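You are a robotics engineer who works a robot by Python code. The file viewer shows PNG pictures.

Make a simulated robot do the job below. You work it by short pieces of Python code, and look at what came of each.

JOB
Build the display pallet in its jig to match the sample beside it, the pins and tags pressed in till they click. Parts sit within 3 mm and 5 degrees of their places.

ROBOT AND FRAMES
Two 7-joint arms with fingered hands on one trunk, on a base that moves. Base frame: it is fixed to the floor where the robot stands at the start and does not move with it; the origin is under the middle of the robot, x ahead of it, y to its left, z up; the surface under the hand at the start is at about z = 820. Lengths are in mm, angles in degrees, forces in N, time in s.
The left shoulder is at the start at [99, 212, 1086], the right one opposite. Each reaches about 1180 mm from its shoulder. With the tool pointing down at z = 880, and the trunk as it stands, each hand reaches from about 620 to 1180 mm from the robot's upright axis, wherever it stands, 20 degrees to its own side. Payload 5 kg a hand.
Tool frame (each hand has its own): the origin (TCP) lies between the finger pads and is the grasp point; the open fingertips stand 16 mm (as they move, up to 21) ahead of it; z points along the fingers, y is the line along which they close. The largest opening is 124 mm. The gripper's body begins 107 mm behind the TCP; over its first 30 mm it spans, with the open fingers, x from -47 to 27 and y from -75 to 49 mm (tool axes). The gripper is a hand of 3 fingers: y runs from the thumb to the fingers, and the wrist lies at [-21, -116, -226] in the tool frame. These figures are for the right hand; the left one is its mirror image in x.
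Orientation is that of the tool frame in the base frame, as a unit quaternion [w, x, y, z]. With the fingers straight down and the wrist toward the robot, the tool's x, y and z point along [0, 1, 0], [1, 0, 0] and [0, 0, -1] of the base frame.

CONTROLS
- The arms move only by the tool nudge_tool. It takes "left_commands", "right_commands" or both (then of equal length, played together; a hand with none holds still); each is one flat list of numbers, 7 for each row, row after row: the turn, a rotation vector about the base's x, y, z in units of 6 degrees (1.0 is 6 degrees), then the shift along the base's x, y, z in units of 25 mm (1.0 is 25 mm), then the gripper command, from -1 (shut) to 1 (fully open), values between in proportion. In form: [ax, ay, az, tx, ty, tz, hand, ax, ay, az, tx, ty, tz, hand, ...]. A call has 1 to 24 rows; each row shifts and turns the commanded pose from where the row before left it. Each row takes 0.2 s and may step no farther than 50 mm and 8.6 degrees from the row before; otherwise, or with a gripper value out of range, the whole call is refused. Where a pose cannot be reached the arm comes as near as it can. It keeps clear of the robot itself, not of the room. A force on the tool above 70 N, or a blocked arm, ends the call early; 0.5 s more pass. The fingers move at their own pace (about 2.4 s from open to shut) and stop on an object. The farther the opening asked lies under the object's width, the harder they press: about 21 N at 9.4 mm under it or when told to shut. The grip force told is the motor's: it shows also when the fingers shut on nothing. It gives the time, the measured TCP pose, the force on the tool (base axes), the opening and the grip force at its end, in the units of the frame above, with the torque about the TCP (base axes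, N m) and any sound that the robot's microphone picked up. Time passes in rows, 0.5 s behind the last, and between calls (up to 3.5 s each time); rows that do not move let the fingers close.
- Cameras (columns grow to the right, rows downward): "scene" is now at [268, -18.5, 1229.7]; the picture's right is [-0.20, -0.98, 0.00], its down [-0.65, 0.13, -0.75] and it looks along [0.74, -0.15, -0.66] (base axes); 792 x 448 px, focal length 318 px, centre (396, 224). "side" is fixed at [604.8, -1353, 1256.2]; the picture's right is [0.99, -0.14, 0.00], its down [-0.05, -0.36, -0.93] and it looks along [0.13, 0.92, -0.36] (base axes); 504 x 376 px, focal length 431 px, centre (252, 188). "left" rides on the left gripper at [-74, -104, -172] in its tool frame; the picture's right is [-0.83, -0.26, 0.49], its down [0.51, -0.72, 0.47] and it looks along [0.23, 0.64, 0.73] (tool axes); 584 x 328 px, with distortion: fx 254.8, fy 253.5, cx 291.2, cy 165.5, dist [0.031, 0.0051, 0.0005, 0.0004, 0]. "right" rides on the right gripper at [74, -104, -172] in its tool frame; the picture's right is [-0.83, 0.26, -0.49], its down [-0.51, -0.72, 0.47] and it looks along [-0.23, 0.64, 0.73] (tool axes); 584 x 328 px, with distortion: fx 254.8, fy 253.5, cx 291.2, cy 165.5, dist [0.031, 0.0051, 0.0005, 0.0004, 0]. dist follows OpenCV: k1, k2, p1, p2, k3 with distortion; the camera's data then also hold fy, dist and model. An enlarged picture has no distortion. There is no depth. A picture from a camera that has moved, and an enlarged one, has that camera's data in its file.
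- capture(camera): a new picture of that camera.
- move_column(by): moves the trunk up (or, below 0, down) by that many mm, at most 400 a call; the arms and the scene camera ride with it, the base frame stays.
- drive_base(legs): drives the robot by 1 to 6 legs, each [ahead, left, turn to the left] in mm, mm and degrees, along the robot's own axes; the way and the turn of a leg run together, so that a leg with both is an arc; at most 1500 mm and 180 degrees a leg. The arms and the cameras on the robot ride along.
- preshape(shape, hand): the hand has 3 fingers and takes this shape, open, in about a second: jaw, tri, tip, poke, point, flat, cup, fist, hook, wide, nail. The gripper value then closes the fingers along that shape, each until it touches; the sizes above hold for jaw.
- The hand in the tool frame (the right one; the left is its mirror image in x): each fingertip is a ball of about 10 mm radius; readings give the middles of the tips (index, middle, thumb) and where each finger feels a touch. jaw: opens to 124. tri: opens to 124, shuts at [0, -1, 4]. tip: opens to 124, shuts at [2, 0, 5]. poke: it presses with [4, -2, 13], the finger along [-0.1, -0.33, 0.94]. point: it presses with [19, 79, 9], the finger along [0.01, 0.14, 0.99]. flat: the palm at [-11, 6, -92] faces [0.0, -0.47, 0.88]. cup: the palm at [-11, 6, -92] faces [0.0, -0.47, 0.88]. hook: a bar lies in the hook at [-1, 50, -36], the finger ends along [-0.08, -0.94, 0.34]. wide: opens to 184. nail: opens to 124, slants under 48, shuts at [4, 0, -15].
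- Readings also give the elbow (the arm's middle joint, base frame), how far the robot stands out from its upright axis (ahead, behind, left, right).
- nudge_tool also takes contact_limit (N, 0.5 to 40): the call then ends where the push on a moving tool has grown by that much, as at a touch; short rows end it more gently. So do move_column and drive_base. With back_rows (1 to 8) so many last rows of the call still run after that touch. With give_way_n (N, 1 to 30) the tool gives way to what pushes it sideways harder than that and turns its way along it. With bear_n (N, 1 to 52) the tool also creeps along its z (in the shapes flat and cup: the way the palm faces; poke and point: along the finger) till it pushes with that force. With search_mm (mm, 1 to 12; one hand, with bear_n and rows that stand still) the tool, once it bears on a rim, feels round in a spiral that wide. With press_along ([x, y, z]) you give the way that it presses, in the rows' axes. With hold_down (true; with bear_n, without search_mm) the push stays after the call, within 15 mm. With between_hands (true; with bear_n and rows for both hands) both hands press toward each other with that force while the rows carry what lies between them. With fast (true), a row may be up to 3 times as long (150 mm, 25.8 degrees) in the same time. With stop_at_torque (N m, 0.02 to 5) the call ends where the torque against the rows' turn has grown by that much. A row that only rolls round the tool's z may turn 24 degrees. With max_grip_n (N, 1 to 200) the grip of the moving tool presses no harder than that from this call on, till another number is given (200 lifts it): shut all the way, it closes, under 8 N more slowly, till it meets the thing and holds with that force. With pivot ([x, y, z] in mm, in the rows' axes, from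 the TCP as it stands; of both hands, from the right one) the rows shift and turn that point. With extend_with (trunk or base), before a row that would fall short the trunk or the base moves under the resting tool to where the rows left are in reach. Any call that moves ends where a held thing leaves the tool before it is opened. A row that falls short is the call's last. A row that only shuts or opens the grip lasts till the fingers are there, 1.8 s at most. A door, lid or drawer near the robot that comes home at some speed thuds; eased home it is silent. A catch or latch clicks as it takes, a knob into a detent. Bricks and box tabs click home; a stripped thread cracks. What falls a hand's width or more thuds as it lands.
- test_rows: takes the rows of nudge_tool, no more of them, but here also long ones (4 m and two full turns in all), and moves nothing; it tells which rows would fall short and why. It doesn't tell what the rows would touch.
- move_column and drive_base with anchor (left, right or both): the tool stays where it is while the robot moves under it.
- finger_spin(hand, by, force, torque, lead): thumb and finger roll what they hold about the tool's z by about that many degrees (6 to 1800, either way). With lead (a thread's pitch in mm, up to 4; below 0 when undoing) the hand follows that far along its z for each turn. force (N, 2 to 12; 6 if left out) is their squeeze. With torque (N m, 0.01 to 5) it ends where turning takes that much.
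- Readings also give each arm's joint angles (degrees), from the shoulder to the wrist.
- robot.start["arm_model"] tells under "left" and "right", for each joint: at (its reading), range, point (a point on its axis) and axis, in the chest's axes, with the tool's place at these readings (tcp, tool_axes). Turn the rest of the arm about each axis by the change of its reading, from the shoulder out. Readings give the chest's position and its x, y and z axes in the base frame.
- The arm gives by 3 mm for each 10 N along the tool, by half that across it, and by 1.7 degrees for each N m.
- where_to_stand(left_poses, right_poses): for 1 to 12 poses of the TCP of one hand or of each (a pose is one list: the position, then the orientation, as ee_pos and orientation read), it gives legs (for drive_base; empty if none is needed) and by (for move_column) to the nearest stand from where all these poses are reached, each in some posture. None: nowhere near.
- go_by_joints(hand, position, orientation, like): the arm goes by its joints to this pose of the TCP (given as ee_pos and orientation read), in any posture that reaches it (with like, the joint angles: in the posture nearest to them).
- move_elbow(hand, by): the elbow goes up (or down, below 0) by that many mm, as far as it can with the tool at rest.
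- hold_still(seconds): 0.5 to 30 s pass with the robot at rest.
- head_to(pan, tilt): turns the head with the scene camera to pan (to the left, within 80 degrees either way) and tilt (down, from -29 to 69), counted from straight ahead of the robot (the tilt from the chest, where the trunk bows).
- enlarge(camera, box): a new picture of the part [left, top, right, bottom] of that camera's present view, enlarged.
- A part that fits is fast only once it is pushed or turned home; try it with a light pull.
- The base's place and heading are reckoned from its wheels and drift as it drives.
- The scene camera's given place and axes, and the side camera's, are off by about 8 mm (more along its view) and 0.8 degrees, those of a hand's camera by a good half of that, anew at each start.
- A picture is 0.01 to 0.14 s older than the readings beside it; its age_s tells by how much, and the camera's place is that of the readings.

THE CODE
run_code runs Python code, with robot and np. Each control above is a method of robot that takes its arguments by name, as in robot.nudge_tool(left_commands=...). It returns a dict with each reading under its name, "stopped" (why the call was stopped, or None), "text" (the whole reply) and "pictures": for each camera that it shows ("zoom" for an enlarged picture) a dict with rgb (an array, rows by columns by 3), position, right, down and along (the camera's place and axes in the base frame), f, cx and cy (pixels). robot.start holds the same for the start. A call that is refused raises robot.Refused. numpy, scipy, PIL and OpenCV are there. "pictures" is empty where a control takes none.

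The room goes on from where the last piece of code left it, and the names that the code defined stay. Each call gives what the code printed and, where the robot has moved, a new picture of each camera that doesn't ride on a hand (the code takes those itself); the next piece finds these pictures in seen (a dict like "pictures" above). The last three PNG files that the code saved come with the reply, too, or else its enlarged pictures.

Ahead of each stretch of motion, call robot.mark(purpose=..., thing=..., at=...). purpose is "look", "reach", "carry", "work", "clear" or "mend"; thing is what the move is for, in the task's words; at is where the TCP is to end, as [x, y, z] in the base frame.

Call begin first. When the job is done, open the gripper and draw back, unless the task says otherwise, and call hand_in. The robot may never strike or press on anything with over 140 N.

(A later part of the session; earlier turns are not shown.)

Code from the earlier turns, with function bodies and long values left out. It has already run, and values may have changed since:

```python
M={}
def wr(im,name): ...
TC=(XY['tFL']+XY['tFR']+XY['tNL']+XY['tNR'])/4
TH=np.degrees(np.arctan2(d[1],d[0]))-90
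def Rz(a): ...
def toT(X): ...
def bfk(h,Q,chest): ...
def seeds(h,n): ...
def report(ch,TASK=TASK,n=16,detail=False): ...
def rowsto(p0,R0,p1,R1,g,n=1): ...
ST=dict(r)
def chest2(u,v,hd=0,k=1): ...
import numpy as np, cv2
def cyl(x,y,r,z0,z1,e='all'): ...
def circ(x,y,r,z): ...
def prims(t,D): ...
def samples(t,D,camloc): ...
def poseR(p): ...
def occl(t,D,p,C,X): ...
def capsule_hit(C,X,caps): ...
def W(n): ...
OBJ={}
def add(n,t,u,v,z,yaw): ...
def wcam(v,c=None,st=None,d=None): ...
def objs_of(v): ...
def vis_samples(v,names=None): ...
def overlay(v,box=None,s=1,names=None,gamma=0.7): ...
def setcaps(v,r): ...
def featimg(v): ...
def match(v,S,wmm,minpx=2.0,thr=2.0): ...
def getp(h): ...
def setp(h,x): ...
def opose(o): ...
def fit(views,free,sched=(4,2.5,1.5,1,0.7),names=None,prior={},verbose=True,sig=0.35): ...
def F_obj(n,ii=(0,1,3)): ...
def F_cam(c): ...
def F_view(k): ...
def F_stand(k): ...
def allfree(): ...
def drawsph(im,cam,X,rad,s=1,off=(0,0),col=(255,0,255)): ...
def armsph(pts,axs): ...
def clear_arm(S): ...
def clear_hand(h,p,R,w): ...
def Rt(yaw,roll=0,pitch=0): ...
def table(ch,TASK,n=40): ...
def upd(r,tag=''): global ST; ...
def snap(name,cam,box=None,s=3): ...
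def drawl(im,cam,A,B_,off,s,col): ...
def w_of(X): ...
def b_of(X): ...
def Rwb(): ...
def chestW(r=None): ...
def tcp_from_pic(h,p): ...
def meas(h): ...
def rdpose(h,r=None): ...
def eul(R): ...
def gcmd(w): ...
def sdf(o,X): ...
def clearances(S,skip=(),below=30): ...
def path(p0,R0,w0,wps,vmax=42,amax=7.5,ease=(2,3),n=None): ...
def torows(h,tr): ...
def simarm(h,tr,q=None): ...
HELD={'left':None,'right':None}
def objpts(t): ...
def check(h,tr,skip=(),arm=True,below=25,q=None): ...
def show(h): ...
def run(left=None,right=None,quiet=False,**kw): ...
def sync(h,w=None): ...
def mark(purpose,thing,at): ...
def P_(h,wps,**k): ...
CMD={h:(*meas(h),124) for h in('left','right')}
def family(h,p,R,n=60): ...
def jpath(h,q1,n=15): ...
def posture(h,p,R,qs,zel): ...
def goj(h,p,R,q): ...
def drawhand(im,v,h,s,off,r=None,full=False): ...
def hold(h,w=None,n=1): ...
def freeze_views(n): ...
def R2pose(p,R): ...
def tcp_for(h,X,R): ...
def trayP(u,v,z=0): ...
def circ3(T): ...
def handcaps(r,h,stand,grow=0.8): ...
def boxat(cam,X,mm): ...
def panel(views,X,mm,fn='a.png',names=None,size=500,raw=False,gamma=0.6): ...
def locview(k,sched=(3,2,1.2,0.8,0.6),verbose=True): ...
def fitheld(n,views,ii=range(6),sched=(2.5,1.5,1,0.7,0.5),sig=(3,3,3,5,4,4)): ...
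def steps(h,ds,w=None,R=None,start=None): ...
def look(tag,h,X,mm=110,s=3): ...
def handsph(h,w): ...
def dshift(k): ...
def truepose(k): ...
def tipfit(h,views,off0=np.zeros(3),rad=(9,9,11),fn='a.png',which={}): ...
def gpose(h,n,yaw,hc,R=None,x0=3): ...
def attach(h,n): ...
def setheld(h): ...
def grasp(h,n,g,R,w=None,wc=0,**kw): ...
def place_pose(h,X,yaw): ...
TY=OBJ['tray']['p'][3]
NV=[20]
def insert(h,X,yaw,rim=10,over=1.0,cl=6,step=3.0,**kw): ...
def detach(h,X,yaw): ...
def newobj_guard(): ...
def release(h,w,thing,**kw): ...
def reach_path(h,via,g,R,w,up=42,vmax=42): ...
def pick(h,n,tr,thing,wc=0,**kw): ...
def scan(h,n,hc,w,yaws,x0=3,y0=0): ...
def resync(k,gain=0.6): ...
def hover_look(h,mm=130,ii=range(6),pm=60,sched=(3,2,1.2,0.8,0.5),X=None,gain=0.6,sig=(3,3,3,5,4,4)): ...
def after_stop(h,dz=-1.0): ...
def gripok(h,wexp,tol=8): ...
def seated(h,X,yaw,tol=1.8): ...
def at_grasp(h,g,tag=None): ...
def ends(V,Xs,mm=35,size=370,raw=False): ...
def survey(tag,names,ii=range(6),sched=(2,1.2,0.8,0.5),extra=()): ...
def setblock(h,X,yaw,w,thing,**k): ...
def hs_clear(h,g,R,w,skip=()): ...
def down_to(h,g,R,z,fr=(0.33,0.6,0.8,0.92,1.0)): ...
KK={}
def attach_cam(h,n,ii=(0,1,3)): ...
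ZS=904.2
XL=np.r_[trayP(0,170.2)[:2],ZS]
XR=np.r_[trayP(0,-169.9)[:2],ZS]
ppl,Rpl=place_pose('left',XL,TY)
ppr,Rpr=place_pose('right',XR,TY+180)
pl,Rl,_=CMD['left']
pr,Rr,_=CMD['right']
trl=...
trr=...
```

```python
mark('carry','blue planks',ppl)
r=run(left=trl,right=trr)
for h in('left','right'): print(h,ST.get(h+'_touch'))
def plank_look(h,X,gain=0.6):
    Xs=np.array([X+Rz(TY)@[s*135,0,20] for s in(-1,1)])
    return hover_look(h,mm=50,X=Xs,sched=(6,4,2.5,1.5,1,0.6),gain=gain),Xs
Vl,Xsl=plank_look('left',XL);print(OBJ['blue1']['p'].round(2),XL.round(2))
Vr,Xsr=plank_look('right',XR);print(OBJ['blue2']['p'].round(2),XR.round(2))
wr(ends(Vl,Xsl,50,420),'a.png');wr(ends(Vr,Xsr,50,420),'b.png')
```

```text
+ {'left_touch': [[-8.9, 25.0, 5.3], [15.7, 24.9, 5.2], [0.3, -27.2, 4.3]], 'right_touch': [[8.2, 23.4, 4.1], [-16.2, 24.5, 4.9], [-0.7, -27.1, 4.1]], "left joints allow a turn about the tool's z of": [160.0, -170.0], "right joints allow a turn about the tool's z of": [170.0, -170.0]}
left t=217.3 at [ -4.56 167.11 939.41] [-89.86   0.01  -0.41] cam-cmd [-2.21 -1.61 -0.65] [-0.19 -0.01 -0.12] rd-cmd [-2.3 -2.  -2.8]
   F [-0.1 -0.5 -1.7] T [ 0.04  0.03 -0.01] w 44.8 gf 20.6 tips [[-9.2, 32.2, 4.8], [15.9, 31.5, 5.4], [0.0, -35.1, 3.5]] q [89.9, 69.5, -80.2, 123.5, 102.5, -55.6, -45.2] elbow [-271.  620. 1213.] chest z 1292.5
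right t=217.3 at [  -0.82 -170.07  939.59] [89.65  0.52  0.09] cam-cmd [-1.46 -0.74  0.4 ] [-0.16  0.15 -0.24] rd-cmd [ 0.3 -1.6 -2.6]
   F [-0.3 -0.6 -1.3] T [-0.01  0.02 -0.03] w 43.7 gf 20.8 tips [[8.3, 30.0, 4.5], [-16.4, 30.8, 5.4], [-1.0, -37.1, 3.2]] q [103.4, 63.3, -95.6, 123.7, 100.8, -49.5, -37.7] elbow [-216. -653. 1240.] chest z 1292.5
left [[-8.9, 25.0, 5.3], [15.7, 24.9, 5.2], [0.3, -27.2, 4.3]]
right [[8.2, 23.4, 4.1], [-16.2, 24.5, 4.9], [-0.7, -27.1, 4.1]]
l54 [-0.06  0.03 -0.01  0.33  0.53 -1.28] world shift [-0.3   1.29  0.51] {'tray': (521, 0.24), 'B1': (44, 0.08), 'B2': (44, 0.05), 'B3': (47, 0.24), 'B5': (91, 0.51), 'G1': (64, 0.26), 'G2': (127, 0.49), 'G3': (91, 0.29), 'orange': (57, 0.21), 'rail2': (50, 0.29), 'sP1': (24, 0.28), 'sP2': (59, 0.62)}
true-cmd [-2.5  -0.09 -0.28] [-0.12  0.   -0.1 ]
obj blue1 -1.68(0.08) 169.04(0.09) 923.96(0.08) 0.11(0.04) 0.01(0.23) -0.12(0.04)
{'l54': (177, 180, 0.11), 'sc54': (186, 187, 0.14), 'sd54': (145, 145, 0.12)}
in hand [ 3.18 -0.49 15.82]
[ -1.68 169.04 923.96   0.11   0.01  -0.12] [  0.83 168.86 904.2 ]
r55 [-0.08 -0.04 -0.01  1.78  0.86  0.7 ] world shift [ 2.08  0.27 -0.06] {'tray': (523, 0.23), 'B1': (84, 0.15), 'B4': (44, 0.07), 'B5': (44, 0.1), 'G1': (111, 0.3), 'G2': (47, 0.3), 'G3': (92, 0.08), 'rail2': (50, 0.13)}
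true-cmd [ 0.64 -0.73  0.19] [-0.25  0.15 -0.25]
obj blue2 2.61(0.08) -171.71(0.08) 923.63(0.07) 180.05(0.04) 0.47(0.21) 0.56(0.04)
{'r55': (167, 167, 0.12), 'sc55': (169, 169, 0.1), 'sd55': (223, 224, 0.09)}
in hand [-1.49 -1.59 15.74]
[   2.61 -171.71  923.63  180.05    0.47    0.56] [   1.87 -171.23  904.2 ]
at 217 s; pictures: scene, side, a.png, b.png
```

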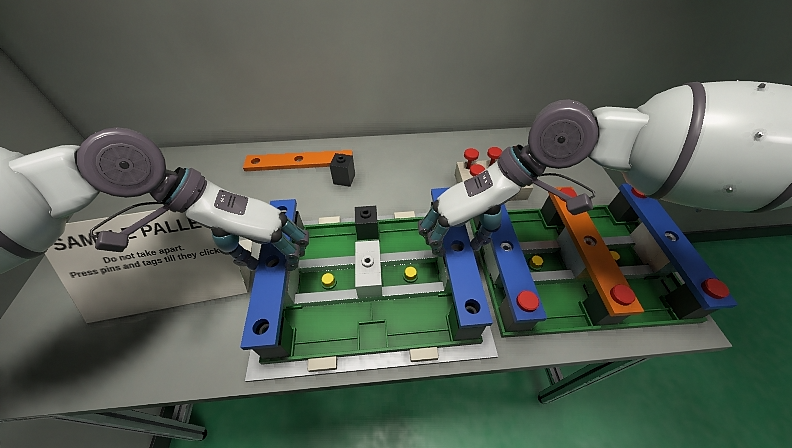

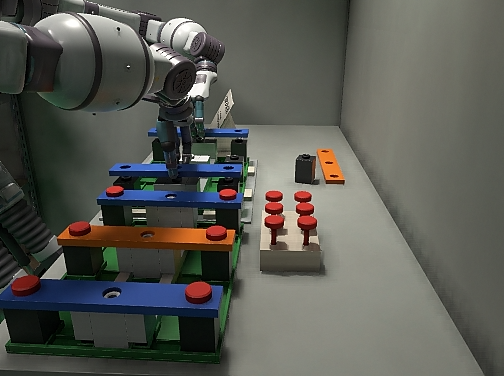

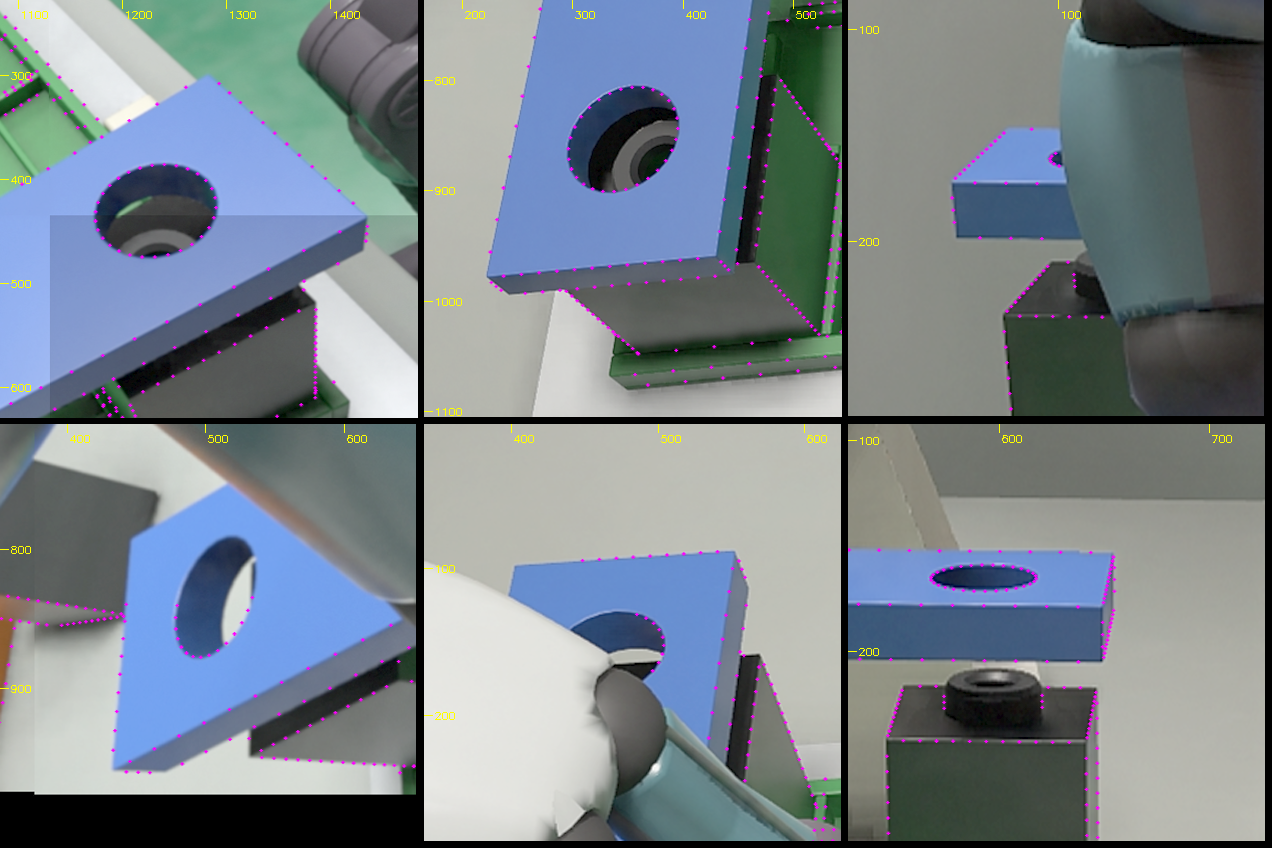

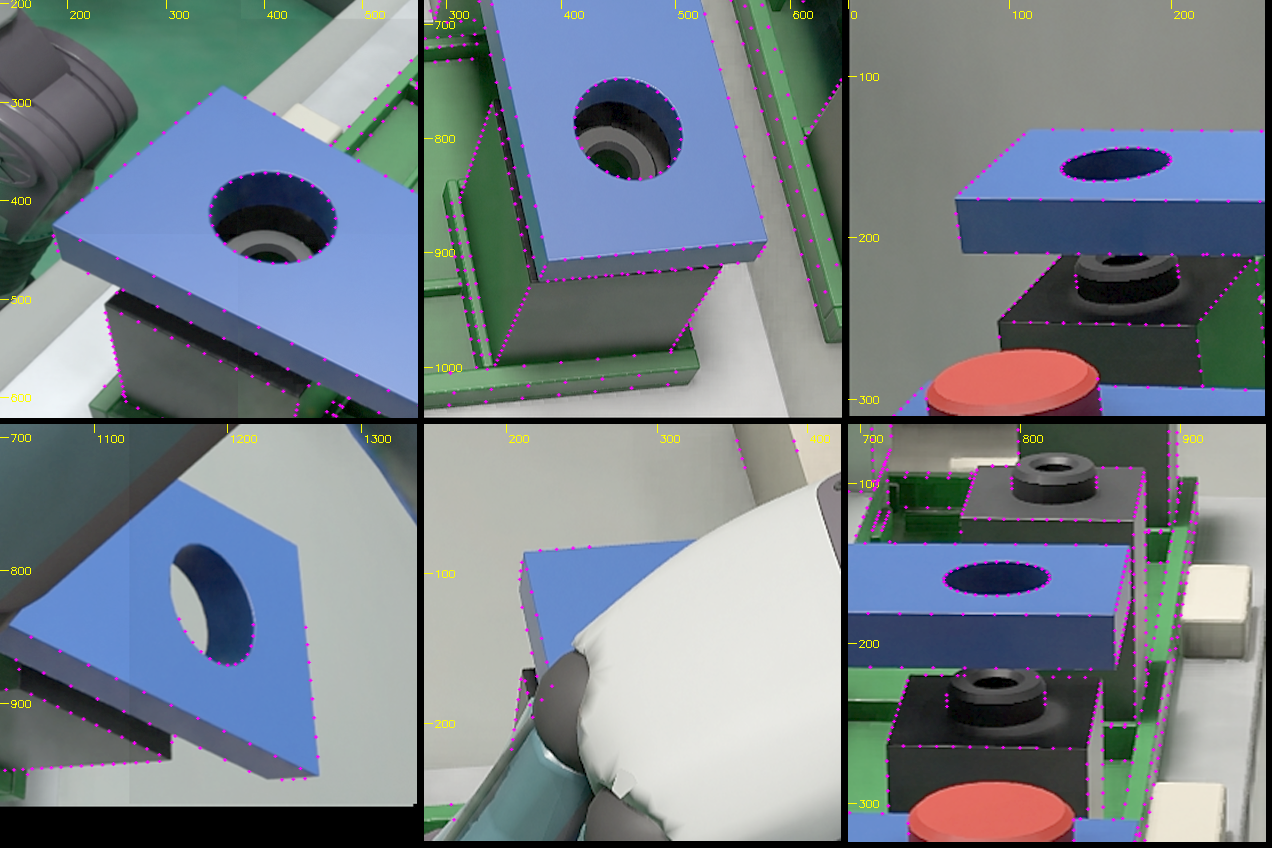

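```python
XL=np.array([0.65,168.9,ZS]);XR=np.array([1.9,-171.1,ZS]);YL=0.05;YR=180.2
def ins_rows(h,X,yaw,hs=(15,10.5,8,5.5,3,1,-0.7)):
    pp,Rp=place_pose(h,X,yaw);w=CMD[h][2]
    return [(pp+[0,0,d],Rp,w) for d in hs],pp
trl,ppl=ins_rows('left',XL,YL);trr,ppr=ins_rows('right',XR,YR)
mark('carry','blue planks',ppl)
r=run(left=trl,right=trr,contact_limit=7)
for h,pp in(('left',ppl),('right',ppr)): print(h,'over seat',(meas(h)[0]-pp).round(2),(rdpose(h)[0][2]+2.1-pp[2]).round(2),ST.get(h+'_touch'))
Vl,Xsl=plank_look('left',XL,gain=0.0);print(OBJ['blue1']['p'].round(2),XL.round(2))
Vr,Xsr=plank_look('right',XR,gain=0.0);print(OBJ['blue2']['p'].round(2),XR.round(2))
wr(ends(Vl,Xsl-[0,0,10],50,420),'a.png');wr(ends(Vr,Xsr-[0,0,10],50,420),'b.png')
```

```text
+ {'left_touch': [[-9.2, 25.4, 5.6], [15.3, 25.1, 5.1], [0.1, -27.1, 4.1]], 'right_touch': [[8.2, 23.3, 4.9], [-16.4, 23.9, 4.9], [-1.4, -28.3, 3.0]], "left joints allow a turn about the tool's z of": [160.0, -170.0], "right joints allow a turn about the tool's z of": [170.0, -170.0]}
left t=218.9 at [ -0.37 165.8  921.41] [-89.89   0.09  -0.4 ] cam-cmd [ 2.13 -2.7   2.09] [-0.05 -0.22  0.01] rd-cmd [ 0.5 -2.  -0.2]
   F [-0.4  0.1  0.4] T [ 0.03  0.01 -0.02] w 44.7 gf 20.6 tips [[-9.2, 32.2, 4.8], [15.9, 31.5, 5.4], [0.0, -35.1, 3.5]] q [88.4, 68.7, -80.6, 122.1, 101.5, -54.5, -46.2] elbow [-268.  615. 1204.] chest z 1292.5
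right t=218.9 at [   0.29 -170.93  920.74] [89.65  1.09 -0.43] cam-cmd [-0.42 -1.35  1.47] [ 0.14  0.01 -0.15] rd-cmd [ 1.  -1.3 -0.9]
   F [-0.8  0.7  0.8] T [ 0.02 -0.01  0.  ] w 43.7 gf 20.8 tips [[8.3, 30.0, 4.5], [-16.4, 30.8, 5.4], [-1.0, -37.1, 3.2]] q [101.4, 63.0, -95.8, 122.5, 100.8, -48.3, -39.4] elbow [-214. -651. 1232.] chest z 1292.5
left over seat [ 2.13 -2.7   1.39] 1.17 [[-9.2, 25.4, 5.6], [15.3, 25.1, 5.1], [0.1, -27.1, 4.1]]
right over seat [-0.42 -1.35  0.77] 0.53 [[8.2, 23.3, 4.9], [-16.4, 23.9, 4.9], [-1.4, -28.3, 3.0]]
l56 [-0.03  0.17 -0.06  0.86  1.46 -1.5 ] world shift [-0.33  2.24 -0.03] {'tray': (519, 0.34), 'B1': (27, 0.24), 'B2': (29, 0.34), 'B3': (36, 0.11), 'B5': (65, 0.37), 'G1': (41, 0.35), 'G2': (91, 0.3), 'G3': (94, 0.39), 'orange': (48, 0.24), 'rail2': (51, 0.38), 'sP2': (35, 0.27)}
true-cmd [ 1.3  -0.2   1.66] [ 0.05 -0.06 -0.02]
obj blue1 1.98(0.08) 168.78(0.09) 905.11(0.08) 0.10(0.04) 0.17(0.23) 0.06(0.04)
{'l56': (178, 181, 0.11), 'sc56': (182, 184, 0.11), 'sd56': (144, 144, 0.12)}
in hand [ 3.2  -0.56 15.87]
[  1.98 168.78 905.11   0.1    0.17   0.06] [  0.65 168.9  904.2 ]
r57 [ 0.04  0.12 -0.12  0.71  0.93  0.66] world shift [ 1.2  -0.07 -0.6 ] {'tray': (516, 0.21), 'B1': (51, 0.24), 'B4': (28, 0.22), 'B5': (30, 0.11), 'G1': (82, 0.43), 'G3': (89, 0.19), 'rail2': (59, 0.26)}
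true-cmd [ 1.12 -1.17  1.16] [ 0.21 -0.14 -0.1 ]
obj blue2 3.10(0.08) -172.26(0.09) 904.92(0.08) -179.84(0.04) -0.16(0.21) -0.03(0.04)
{'r57': (169, 169, 0.12), 'sc57': (169, 170, 0.14), 'sd57': (221, 222, 0.1)}
in hand [-1.53 -1.63 15.48]
[   3.1  -172.26  904.92 -179.84   -0.16   -0.03] [   1.9 -171.1  904.2]
at 219 s; pictures: scene, side, a.png, b.png
```

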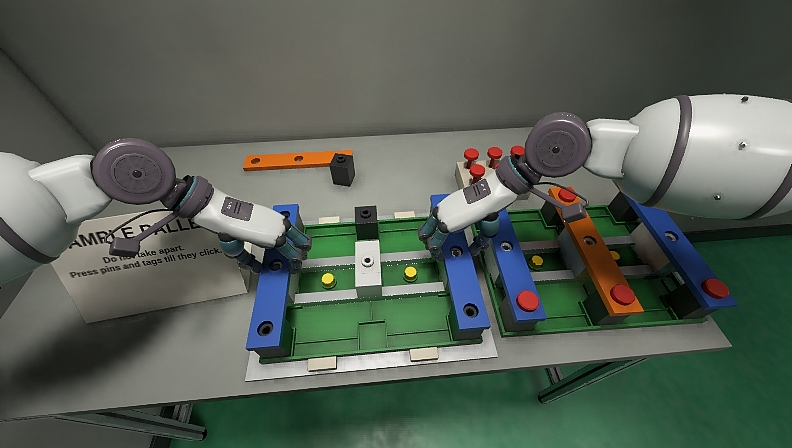

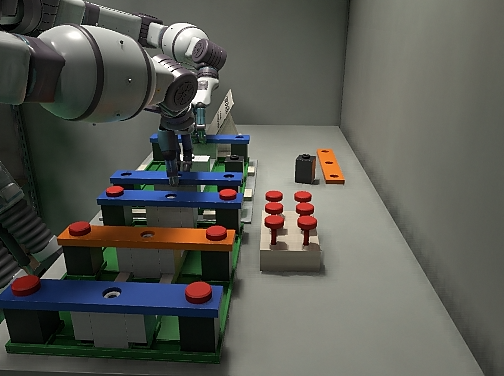

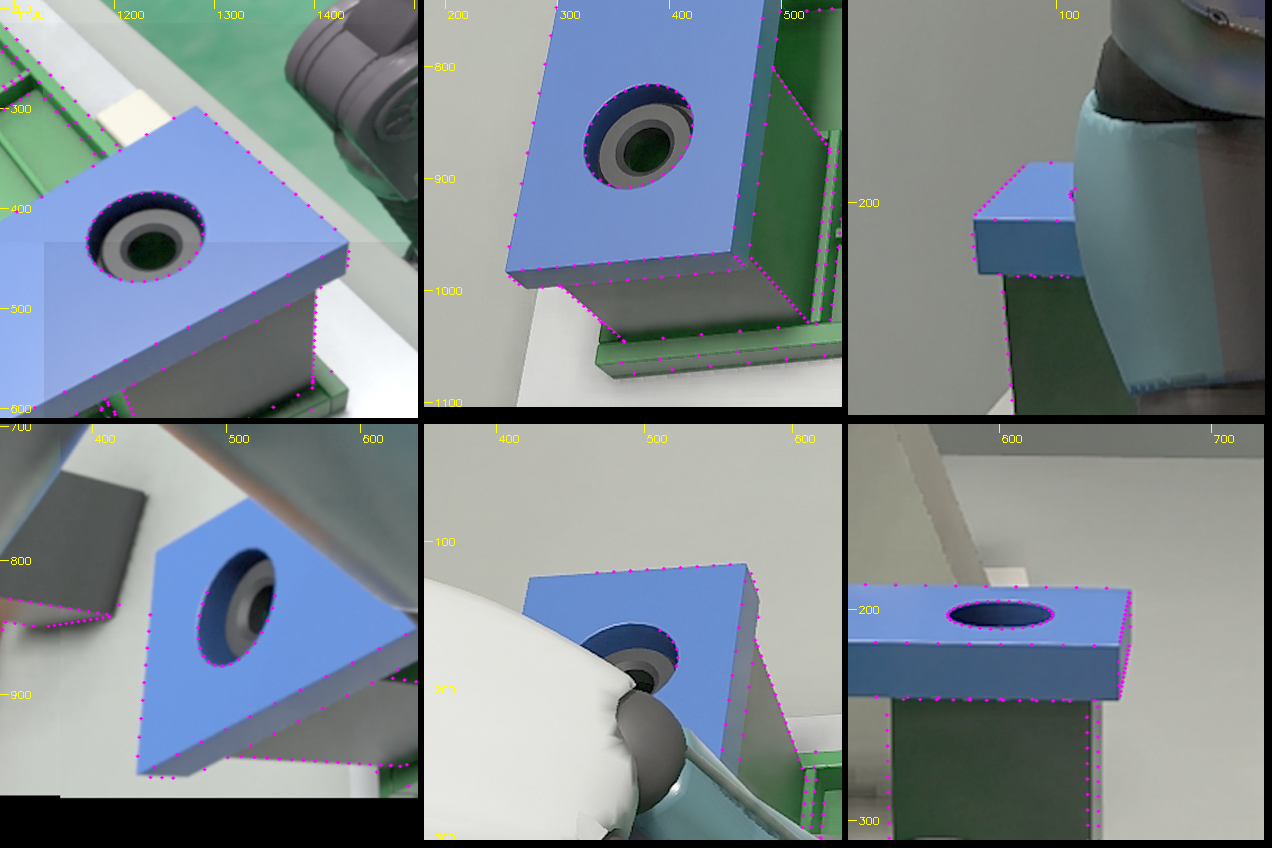

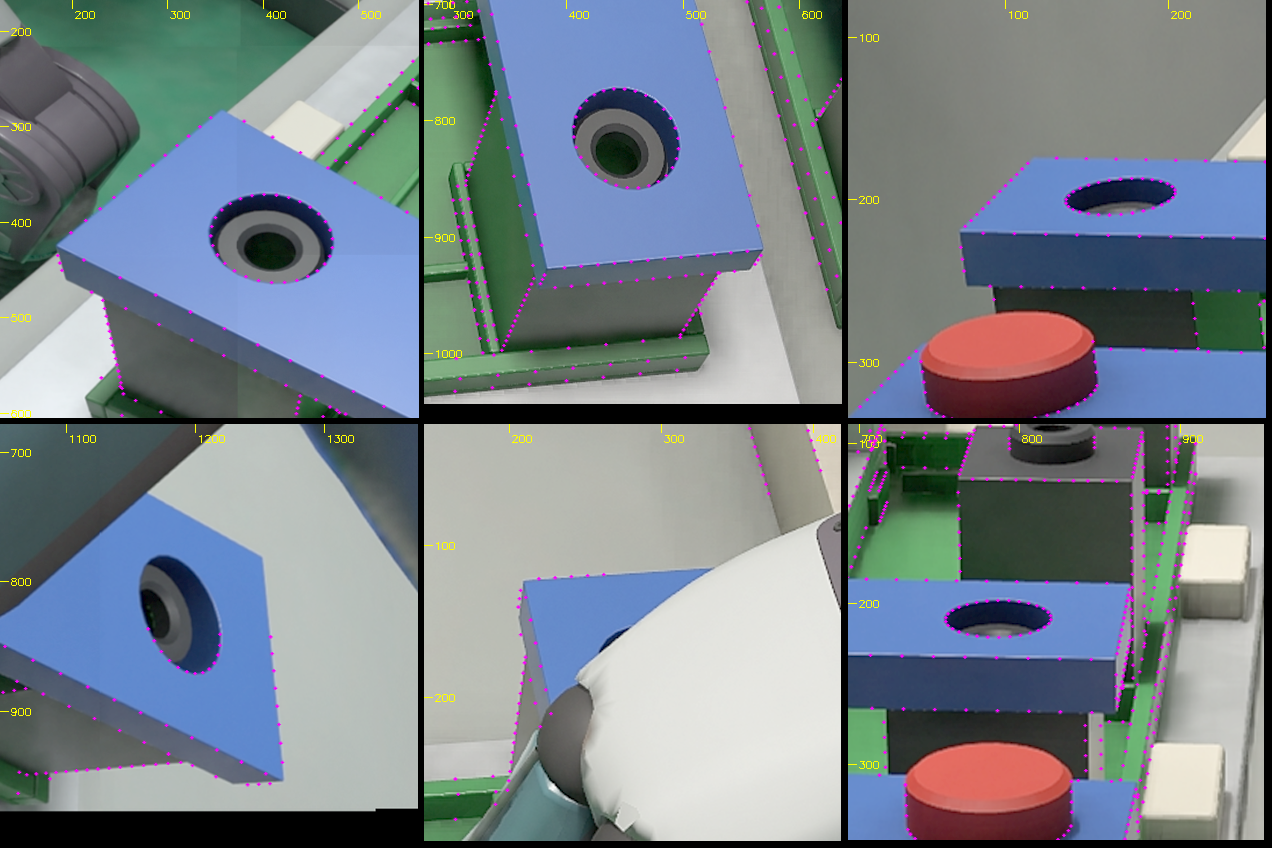

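```python
ZS=905.0
print({k:(M[k]['objs'].keys()) for k in list(M)[-3:] if 'objs' in M[k]})
# next grasps (no motion)
gB3,RB3=gpose('left','B3',OBJ['B3']['p'][3],52)
print(gB3.round(1));print(hs_clear('left',gB3,RB3,66))
g2,R2=gpose('left','B3',OBJ['B3']['p'][3]-90,52);print(hs_clear('left',g2,R2,66))
def pin_g(n,yaw=45,hc=7.0,h='right'):
    R=Rt(yaw);o=OBJ[n]
    return o['p'][:3]+[0,0,hc]-R@[4 if h=='left' else -4,0,4.7],R
for y in(30,45,60,90):
    gp,Rp_=pin_g('pFL',y);print(y,hs_clear('right',gp,Rp_,48))
import inspect;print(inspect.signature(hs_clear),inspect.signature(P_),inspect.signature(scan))
```

```text
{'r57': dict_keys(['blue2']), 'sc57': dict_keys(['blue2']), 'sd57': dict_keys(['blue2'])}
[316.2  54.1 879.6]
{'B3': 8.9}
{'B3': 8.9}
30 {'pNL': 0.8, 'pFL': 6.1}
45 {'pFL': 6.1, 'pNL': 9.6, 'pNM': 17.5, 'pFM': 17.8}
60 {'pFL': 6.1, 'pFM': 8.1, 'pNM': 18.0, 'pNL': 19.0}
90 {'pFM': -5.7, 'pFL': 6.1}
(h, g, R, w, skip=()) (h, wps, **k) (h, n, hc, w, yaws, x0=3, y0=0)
at 219 s; pictures: none, as the robot has not moved
```

```python
sv=(dict(CMD),dict(HELD),{n:dict(OBJ[n],p=OBJ[n]['p'].copy()) for n in('blue1','blue2')})
detach('left',np.array([1.0,168.8,ZS]),0.1);detach('right',np.array([2.2,-171.4,ZS]),180.16)
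pl,Rl,_=CMD['left'];pr,Rr,_=CMD['right']
CMD['left']=(pl+[-0.8,0,0],Rl,66);CMD['right']=(pr+[-0.8,0.8,0],Rr,66)
gp,Rp_=pin_g('pFL',50)
for g,R in((g2,R2),(gB3,RB3)):
    trl=P_('left',[(pl+[0,0,38],Rl,66),(np.array([160,120,975.]),Rt((eul(R)[0]-90)/2),66),(g+[0,0,58],R,66)],ease=(2,2.2))
    check('left',trl)
trr=P_('right',[(pr+[0,0,38],Rr,66),(np.array([150,-215,975.]),Rt(70),56),(gp+[0,0,36],Rp_,48)],ease=(2,2.2))
check('right',trr)
CMD.update(sv[0]);HELD.update(sv[1]);OBJ.update(sv[2])
```

```text
left 12 rows; hand {'blue1': -2.5, 'G1': 6.6} end width 66
Traceback (most recent call last):
  File "code111", line 8, in <module>
    check('left',trl)
    ~~~~~^^^^^^^^^^^^
  File "code11", line 7, in toT
    def toT(X): X=np.array(X,float); X[...,:2]=(X[...,:2]-TC)@R2(TH); return X
                                                              ~~^^^^
TypeError: 'numpy.ndarray' object is not callable
at 219 s; pictures: none, as the robot has not moved
```

```python
CMD.update(sv[0]);HELD.update(sv[1]);OBJ.update(sv[2])
RB3b=R2.copy();gB3b=g2.copy()
print(TH,TC)
import linecache,types
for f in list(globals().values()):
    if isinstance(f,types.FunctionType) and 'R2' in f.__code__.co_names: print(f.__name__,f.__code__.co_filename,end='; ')
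print()
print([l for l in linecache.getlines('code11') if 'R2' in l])
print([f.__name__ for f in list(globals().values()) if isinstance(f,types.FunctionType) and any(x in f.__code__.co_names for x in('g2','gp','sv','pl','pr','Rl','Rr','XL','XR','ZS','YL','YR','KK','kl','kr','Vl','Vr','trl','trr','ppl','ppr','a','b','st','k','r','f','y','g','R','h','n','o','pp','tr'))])
```

```text
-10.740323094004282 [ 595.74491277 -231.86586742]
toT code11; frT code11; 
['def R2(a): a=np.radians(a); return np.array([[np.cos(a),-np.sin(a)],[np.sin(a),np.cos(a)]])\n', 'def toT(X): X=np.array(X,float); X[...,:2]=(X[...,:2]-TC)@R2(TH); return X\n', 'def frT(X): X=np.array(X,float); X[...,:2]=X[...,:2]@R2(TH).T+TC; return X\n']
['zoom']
at 219 s; pictures: none, as the robot has not moved
```

```python
def R2(a): a=np.radians(a); return np.array([[np.cos(a),-np.sin(a)],[np.sin(a),np.cos(a)]])
print(toT([945.8,68.2,870.8]).round(2),'expected 289.09 357.21')
def save_state(): return (dict(CMD),{h:(dict(v) if v else None) for h,v in HELD.items()},{n:dict(o,p=o['p'].copy()) for n,o in OBJ.items()})
def load_state(s):
    CMD.update(s[0]);HELD.update({h:(dict(v) if v else None) for h,v in s[1].items()})
    for n,o in s[2].items(): OBJ[n].clear();OBJ[n].update(o,p=o['p'].copy())
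sv=save_state();print(HELD['left']['n'],HELD['right']['n'],CMD['left'][2],OBJ['blue1'])
try:
    detach('left',np.array([1.0,168.8,ZS]),0.1);detach('right',np.array([2.2,-171.4,ZS]),180.16)
    pl,Rl,_=CMD['left'];pr,Rr,_=CMD['right']
    CMD['left']=(pl+[-0.8,0,0],Rl,66);CMD['right']=(pr+[-0.8,0.8,0],Rr,66)
    gp,Rp_=pin_g('pFL',50)
    for g,R in((gB3b,RB3b),(gB3,RB3)):
        trl=P_('left',[(pl+[0,0,38],Rl,66),(np.array([160,120,975.]),Rt((eul(R)[0]-90)/2),66),(g+[0,0,58],R,66)],ease=(2,2.2))
        check('left',trl)
    trr=P_('right',[(pr+[0,0,38],Rr,66),(np.array([150,-215,975.]),Rt(70),56),(gp+[0,0,36],Rp_,48)],ease=(2,2.2))
    check('right',trr)
finally: load_state(sv)
```

```text
[288.   360.04 870.8 ] expected 289.09 357.21
blue1 blue2 0 {'t': 'plank', 'p': array([  1.98430218, 168.78303252, 905.11411638,   0.10015871,   0.16571646,   0.05887531]), 'on': False, 'held': True}
left 12 rows; hand {'blue1': -2.5, 'G1': 6.6} end width 66
  arm {} err 0.0 q [ 99.  27. -78.  60. 112. -80. -79.] elbow [ -26.  365. 1183.]
  other arm 187
  test: every row is in reach
left 13 rows; hand {'blue1': -2.5, 'G1': 6.8} end width 66
  arm {} err 0.1 q [ 97.  38. -82.  93.  52. -61.  45.] elbow [ -72.  447. 1178.]
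  other arm 191
  test: every row is in reach
right 11 rows; hand {'blue2': -5.4, 'G2': 5.4, 'pFL': 24.9} end width 48
  arm {} err 0.1 q [107.  53. -94.  90.  97. -46. -18.] elbow [-145. -603. 1249.]
  other arm 199
  test: every row is in reach
at 219 s; pictures: scene, side
```

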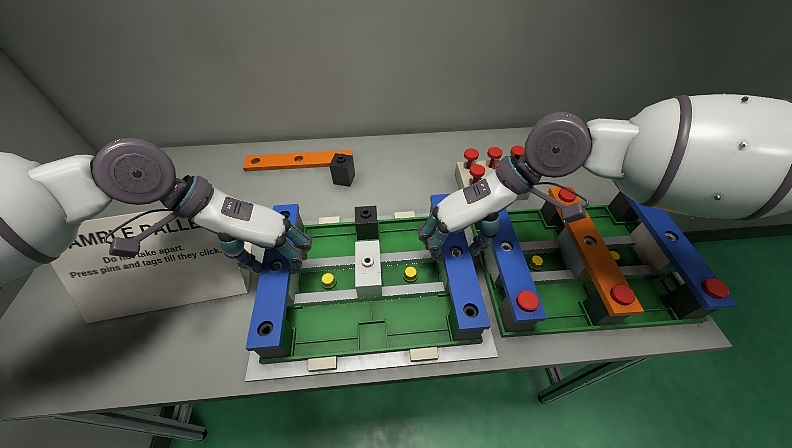

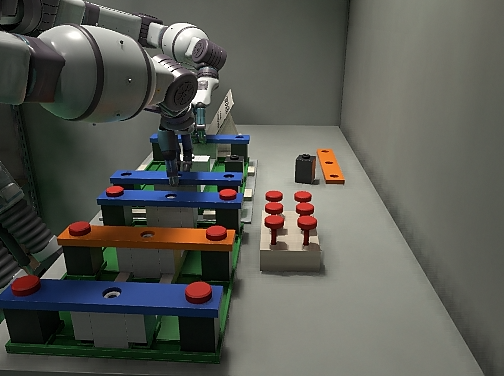

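```python
print(rdpose('left')[0].round(1),CMD['left'][0].round(1))
detach('left',np.array([1.0,168.8,ZS]),0.1);detach('right',np.array([2.2,-171.4,ZS]),180.16)
pl,Rl,_=CMD['left'];pr,Rr,_=CMD['right']
pl=pl+[-0.9,0,0];pr=pr+[-0.8,0.9,0]
mark('clear','blue planks',pl)
r=run(left=[(pl,Rl,0),(pl,Rl,66)],right=[(pr,Rr,0),(pr,Rr,66)],quiet=True)
print(ST['left_gripper_width'],ST['right_gripper_width'],ST.get('left_touch'),ST.get('right_touch'))
assert ST['left_gripper_width']>60 and ST['right_gripper_width']>60
gB3,RB3=gB3b,RB3b
trl=P_('left',[(pl+[0,0,38],Rl,66),(np.array([160,120,975.]),Rt(-98),66),(gB3+[0,0,58],RB3,66)],ease=(2,2.2),n=12)
trr=P_('right',[(pr+[0,0,38],Rr,66),(np.array([150,-215,975.]),Rt(70),56),(gp+[0,0,36],Rp_,48)],ease=(2,2.2),n=12)
mark('reach','black corner block, first pin',gB3)
r=run(left=trl,right=trr)
NV[0]+=1;kl='l'+str(NV[0]);kr='r'+str(NV[0])
snap(kl,'left',None,3);locview(kl);resync(kl,0.5);snap(kr,'right',None,3);locview(kr);resync(kr,0.5)
wr(overlay(M[kl]),'a.png');wr(overlay(M[kr]),'b.png')
```

```text
[ -2.  166.5 919.1] [ -2.5 168.5 919.3]
  + {"left joints allow a turn about the tool's z of": [160.0, -170.0], "right joints allow a turn about the tool's z of": [170.0, -170.0]}
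64.3 65.6 None None
  + {"left joints allow a turn about the tool's z of": [90.0, -240.0], "right joints allow a turn about the tool's z of": [180.0, -150.0]}
left t=223.3 at [318.59  57.99 937.99] [-106.27   -0.13   -0.11] cam-cmd [4.37 0.13 0.41] [-0.07  0.15  0.15] rd-cmd [ 3.3  0.2 -1. ]
   F [ 0.3 -0.7  0.1] T [-0.01 -0.04 -0.03] w 64.4 gf 0.1 tips [[-8.9, 42.4, 5.3], [16.0, 42.8, 5.3], [-0.3, -44.0, 4.0]] q [99.5, 26.2, -78.8, 58.5, 113.3, -79.4, -79.0] elbow [ -24.  358. 1183.] chest z 1291.0
right t=223.3 at [ 285.22 -268.55  951.8 ] [49.93  0.24 -0.1 ] cam-cmd [ 0.92 -0.49 -2.32] [ 0.23  0.12 -0.07] rd-cmd [ 0.6 -1.  -2.8]
   F [-0.5  0.5  0.1] T [ 0.06  0.01 -0.02] w 48.4 gf 0.0 tips [[8.8, 33.7, 4.4], [-15.4, 33.2, 4.9], [0.0, -35.2, 3.4]] q [107.6, 53.3, -94.8, 89.2, 98.6, -45.0, -19.1] elbow [-145. -602. 1248.] chest z 1291.0
l58 [-0.02  0.11  0.03  0.2   0.18 -1.1 ] world shift [-0.06  0.94  0.62] {'tray': (314, 0.3), 'B3': (100, 0.13), 'B4': (42, 0.53), 'B6': (98, 0.18), 'G3': (69, 0.3), 'orange': (40, 0.11), 'blue2': (88, 0.53), 'rail1': (68, 0.11), 'tag1': (22, 0.17), 'tag2': (35, 0.44), 'pNL': (48, 0.29), 'pNM': (23, 0.31), 'pFL': (40, 0.25), 'holder': (87, 0.27), 'sP1': (56, 0.34), 'spF1': (28, 0.35), 'sP2': (39, 0.66), 'sP3': (33, 0.51)}
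true-cmd [4.08 1.3  0.8 ] [0.02 0.18 0.08]
r58 [-0.12  0.05 -0.07  1.29 -1.02 -1.72] world shift [ 0.1  -0.13  2.37] {'tray': (123, 0.17), 'B3': (105, 0.2), 'B4': (22, 0.42), 'B6': (45, 0.03), 'orange': (101, 0.17), 'blue2': (52, 0.19), 'pNL': (48, 0.1), 'pFL': (21, 0.11), 'holder': (60, 0.02), 'sP1': (28, 0.22)}
true-cmd [ 1.11 -1.1   0.01] [ 0.08  0.09 -0.1 ]
at 223 s; pictures: scene, side, a.png, b.png
```

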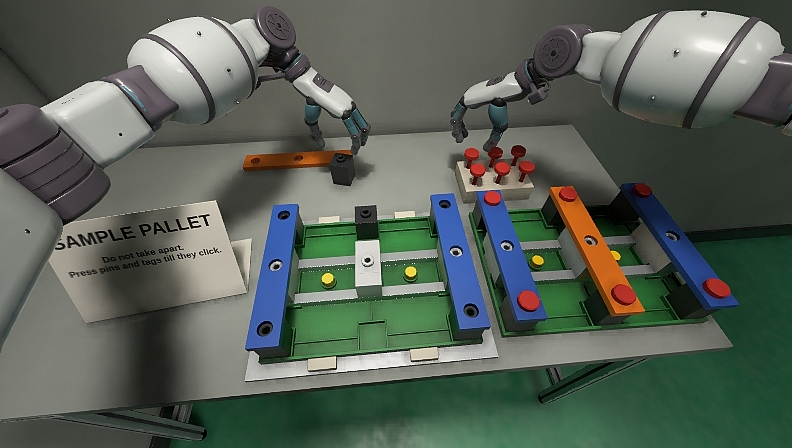

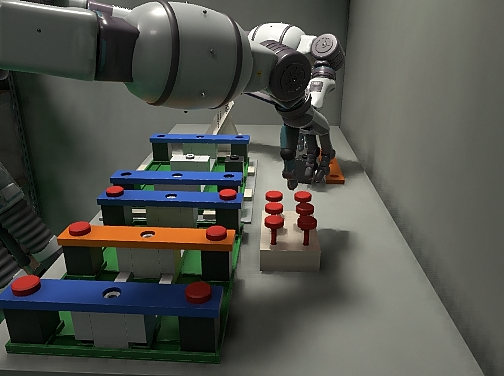

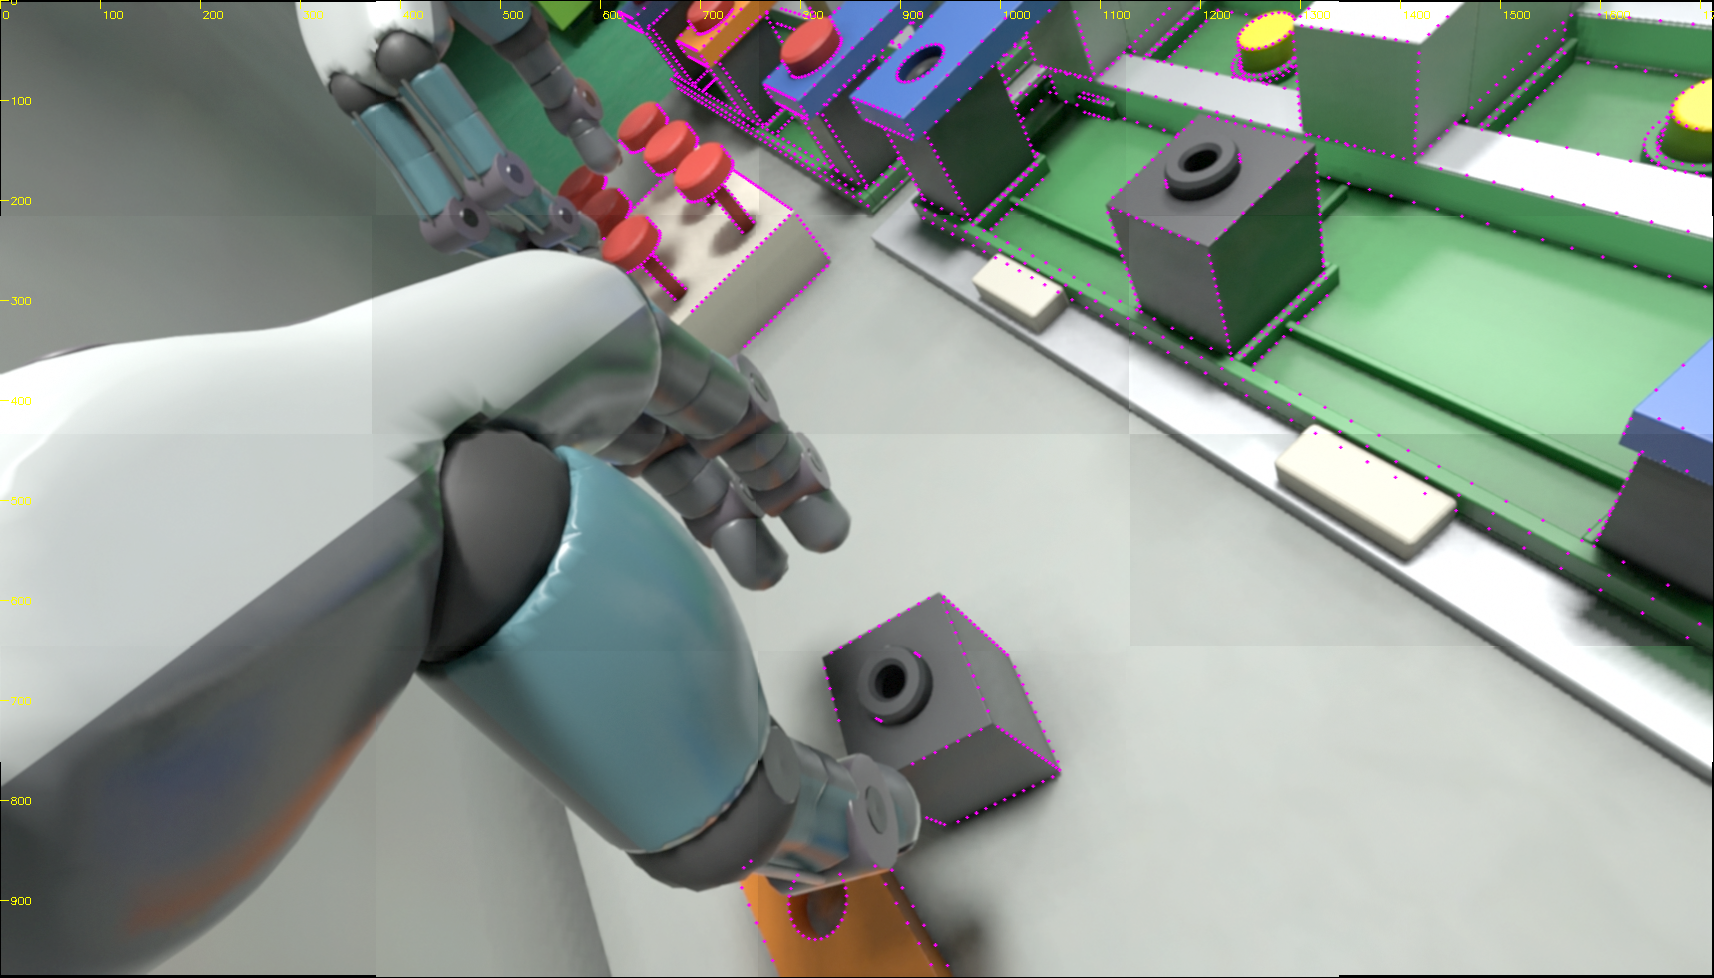

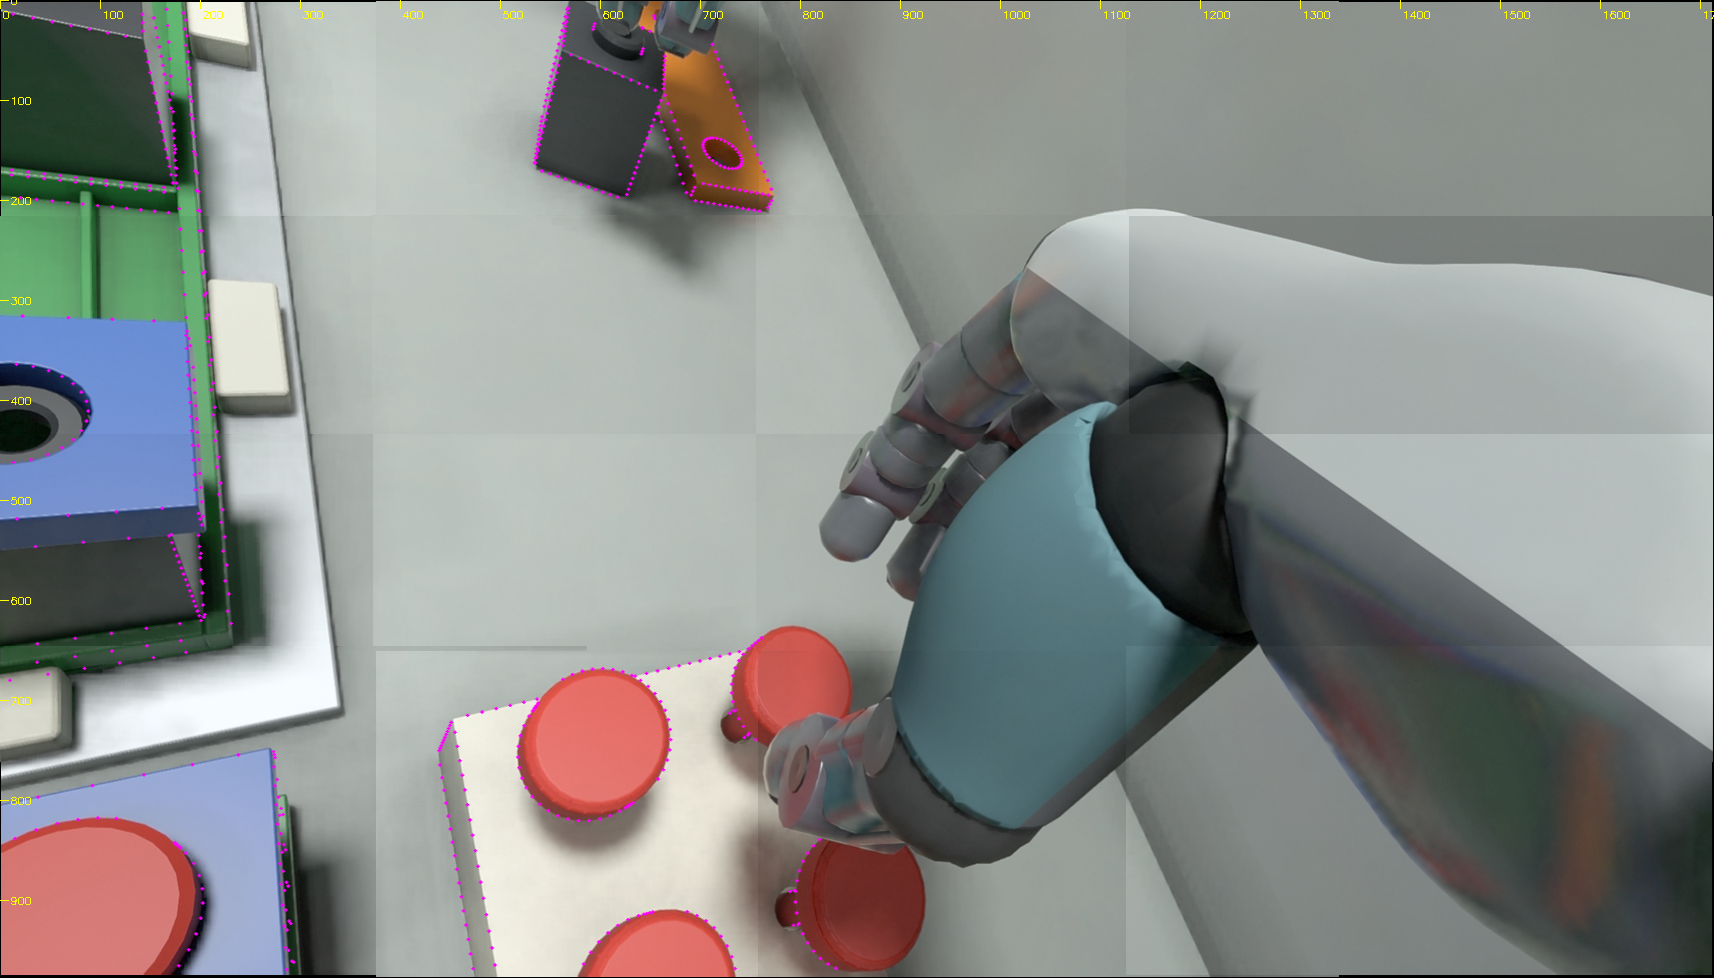

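```python
trl=down_to('left',gB3,RB3,gB3[2],fr=(0.36,0.66,0.87,1.0))
r=pick('left','B3',trl,'black corner block')
print(ST.get('left_touch'),ST['left_gripper_force'])
XB=trayP(-120,0,0.5);pp,Rp=place_pose('left',XB,TY);print(pp.round(1),np.round(eul(Rp),1))
p0,R0,_=CMD['left']
trl=P_('left',[(p0+[0,0,60],R0,0),(np.array([260,48,985.]),Rt(-104),0),(np.array([60,20,992.]),Rt(-96),0),(np.array([-90,4,982.]),Rt(-90.5),0),(pp+[0,0,60],Rp,0),(pp+[0,0,24],Rp,0)])
print(np.array([t[0] for t in trl]).round(0).tolist());check('left',trl)
```

```text
+ {'left_touch': [[-8.5, 23.2, 5.4], [15.5, 23.4, 5.1], [0.1, -24.5, 3.3]], "left joints allow a turn about the tool's z of": [90.0, -240.0]}
left t=225.9 at [316.14  57.15 880.66] [-106.22    0.09    0.01] cam-cmd [ 1.92 -0.71  1.08] [-0.02 -0.09  0.2 ] rd-cmd [ 0.3 -1.2 -1.6]
   F [-0.3  0.5 -0.4] T [-0.01 -0.   -0.01] w 43.5 gf 21.3 tips [[-9.0, 29.2, 5.4], [14.6, 31.9, 4.7], [0.0, -32.4, 3.1]] q [95.9, 25.2, -79.4, 56.3, 112.2, -76.6, -82.2] elbow [ -28.  356. 1157.] chest z 1291.7
held B3 [ 3.   0.  56.7]
[[-8.5, 23.2, 5.4], [15.5, 23.4, 5.1], [0.1, -24.5, 3.3]] 21.3
[-121.7   -1.7  891.8] [-89.8   0.    0. ]
[[314.0, 58.0, 889.0], [314.0, 58.0, 919.0], [307.0, 56.0, 957.0], [276.0, 51.0, 980.0], [238.0, 45.0, 987.0], [199.0, 39.0, 989.0], [160.0, 33.0, 991.0], [121.0, 28.0, 991.0], [82.0, 23.0, 992.0], [43.0, 18.0, 992.0], [4.0, 14.0, 991.0], [-35.0, 10.0, 989.0], [-74.0, 6.0, 985.0], [-110.0, 1.0, 971.0], [-122.0, -2.0, 942.0], [-122.0, -2.0, 922.0], [-122.0, -2.0, 916.0]]
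left 17 rows; hand {} end width 43
  held {'table': 3.3, 'tray': 14.1, 'G3': 21.6, 'B6': 24.0}
  arm {} err 0.1 q [ 92.  54. -90. 139.  72. -51.  -6.] elbow [-171.  550. 1172.]
  other arm 192
  test: every row is in reach
at 226 s; pictures: scene, side
```

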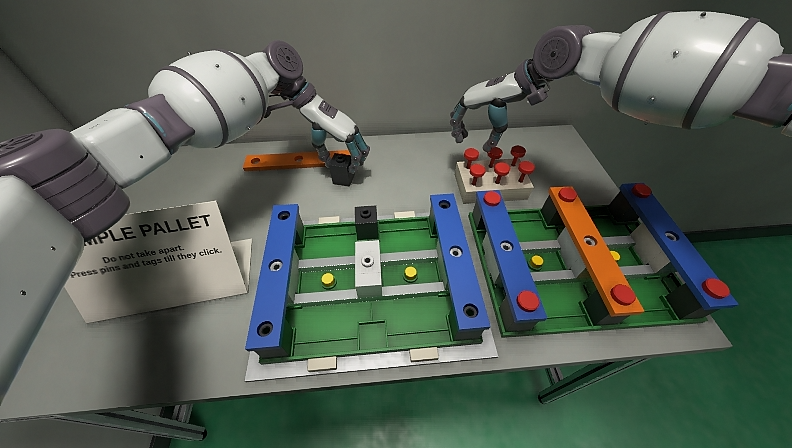

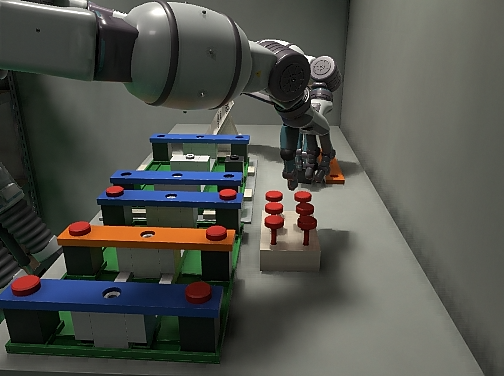

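```python
trl=P_('left',[(p0+[0,0,60],R0,0),(np.array([260,48,988.]),Rt(-104),0),(np.array([60,20,996.]),Rt(-96),0),(np.array([-92,3,987.]),Rt(-90.5),0),(pp+[0,0,62],Rp,0),(pp+[0,0,24],Rp,0)])
mark('carry','black corner block',pp)
r=run(left=trl)
V=hover_look('left',mm=110,pm=70);print(OBJ['B3']['p'].round(2),XB.round(2))
```

```text
+ {'left_touch': [[-9.1, 22.3, 3.6], [15.4, 23.2, 5.1], [-0.1, -25.4, 3.0]], "left joints allow a turn about the tool's z of": [210.0, -10.0]}
left t=229.8 at [-122.97   -3.1   915.57] [-89.93   0.    -0.17] cam-cmd [-1.32 -1.38 -0.19] [-0.17 -0.   -0.1 ] rd-cmd [-1.5 -2.1 -2.9]
   F [ 0.4  0.9 -1.6] T [0.02 0.   0.  ] w 42.4 gf 20.8 tips [[-8.0, 30.8, 3.5], [15.2, 29.8, 5.6], [-0.1, -32.6, 3.5]] q [90.6, 54.3, -89.6, 139.1, 71.6, -51.2, -6.2] elbow [-175.  549. 1163.] chest z 1290.3
l59 [-0.1  -0.06  0.04  0.51  0.42 -0.46] world shift [-0.32  0.72 -0.11] {'tray': (178, 0.27), 'B5': (27, 0.15), 'B6': (32, 0.1), 'G3': (70, 0.21), 'blue2': (70, 0.31), 'sP1': (52, 0.25), 'spN1': (28, 0.27), 'sP2': (94, 0.43), 'spN2': (28, 0.13), 'sP3': (117, 0.43), 'spF3': (28, 0.53)}
true-cmd [-1.26 -0.41 -0.28] [-0.11 -0.1  -0.05]
obj B3 -120.58(0.15) -1.88(0.16) 858.89(0.20) 0.58(0.20) -0.43(0.19) 0.07(0.17)
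{'l59': (77, 80, 0.22), 'sc59': (85, 86, 0.17), 'sd59': (56, 57, 0.14)}
in hand [ 2.23 -0.35 56.59]
[-120.58   -1.88  858.89    0.58   -0.43    0.07] [-118.65   -1.7   835.06]
at 230 s; pictures: scene, side, a.png
```

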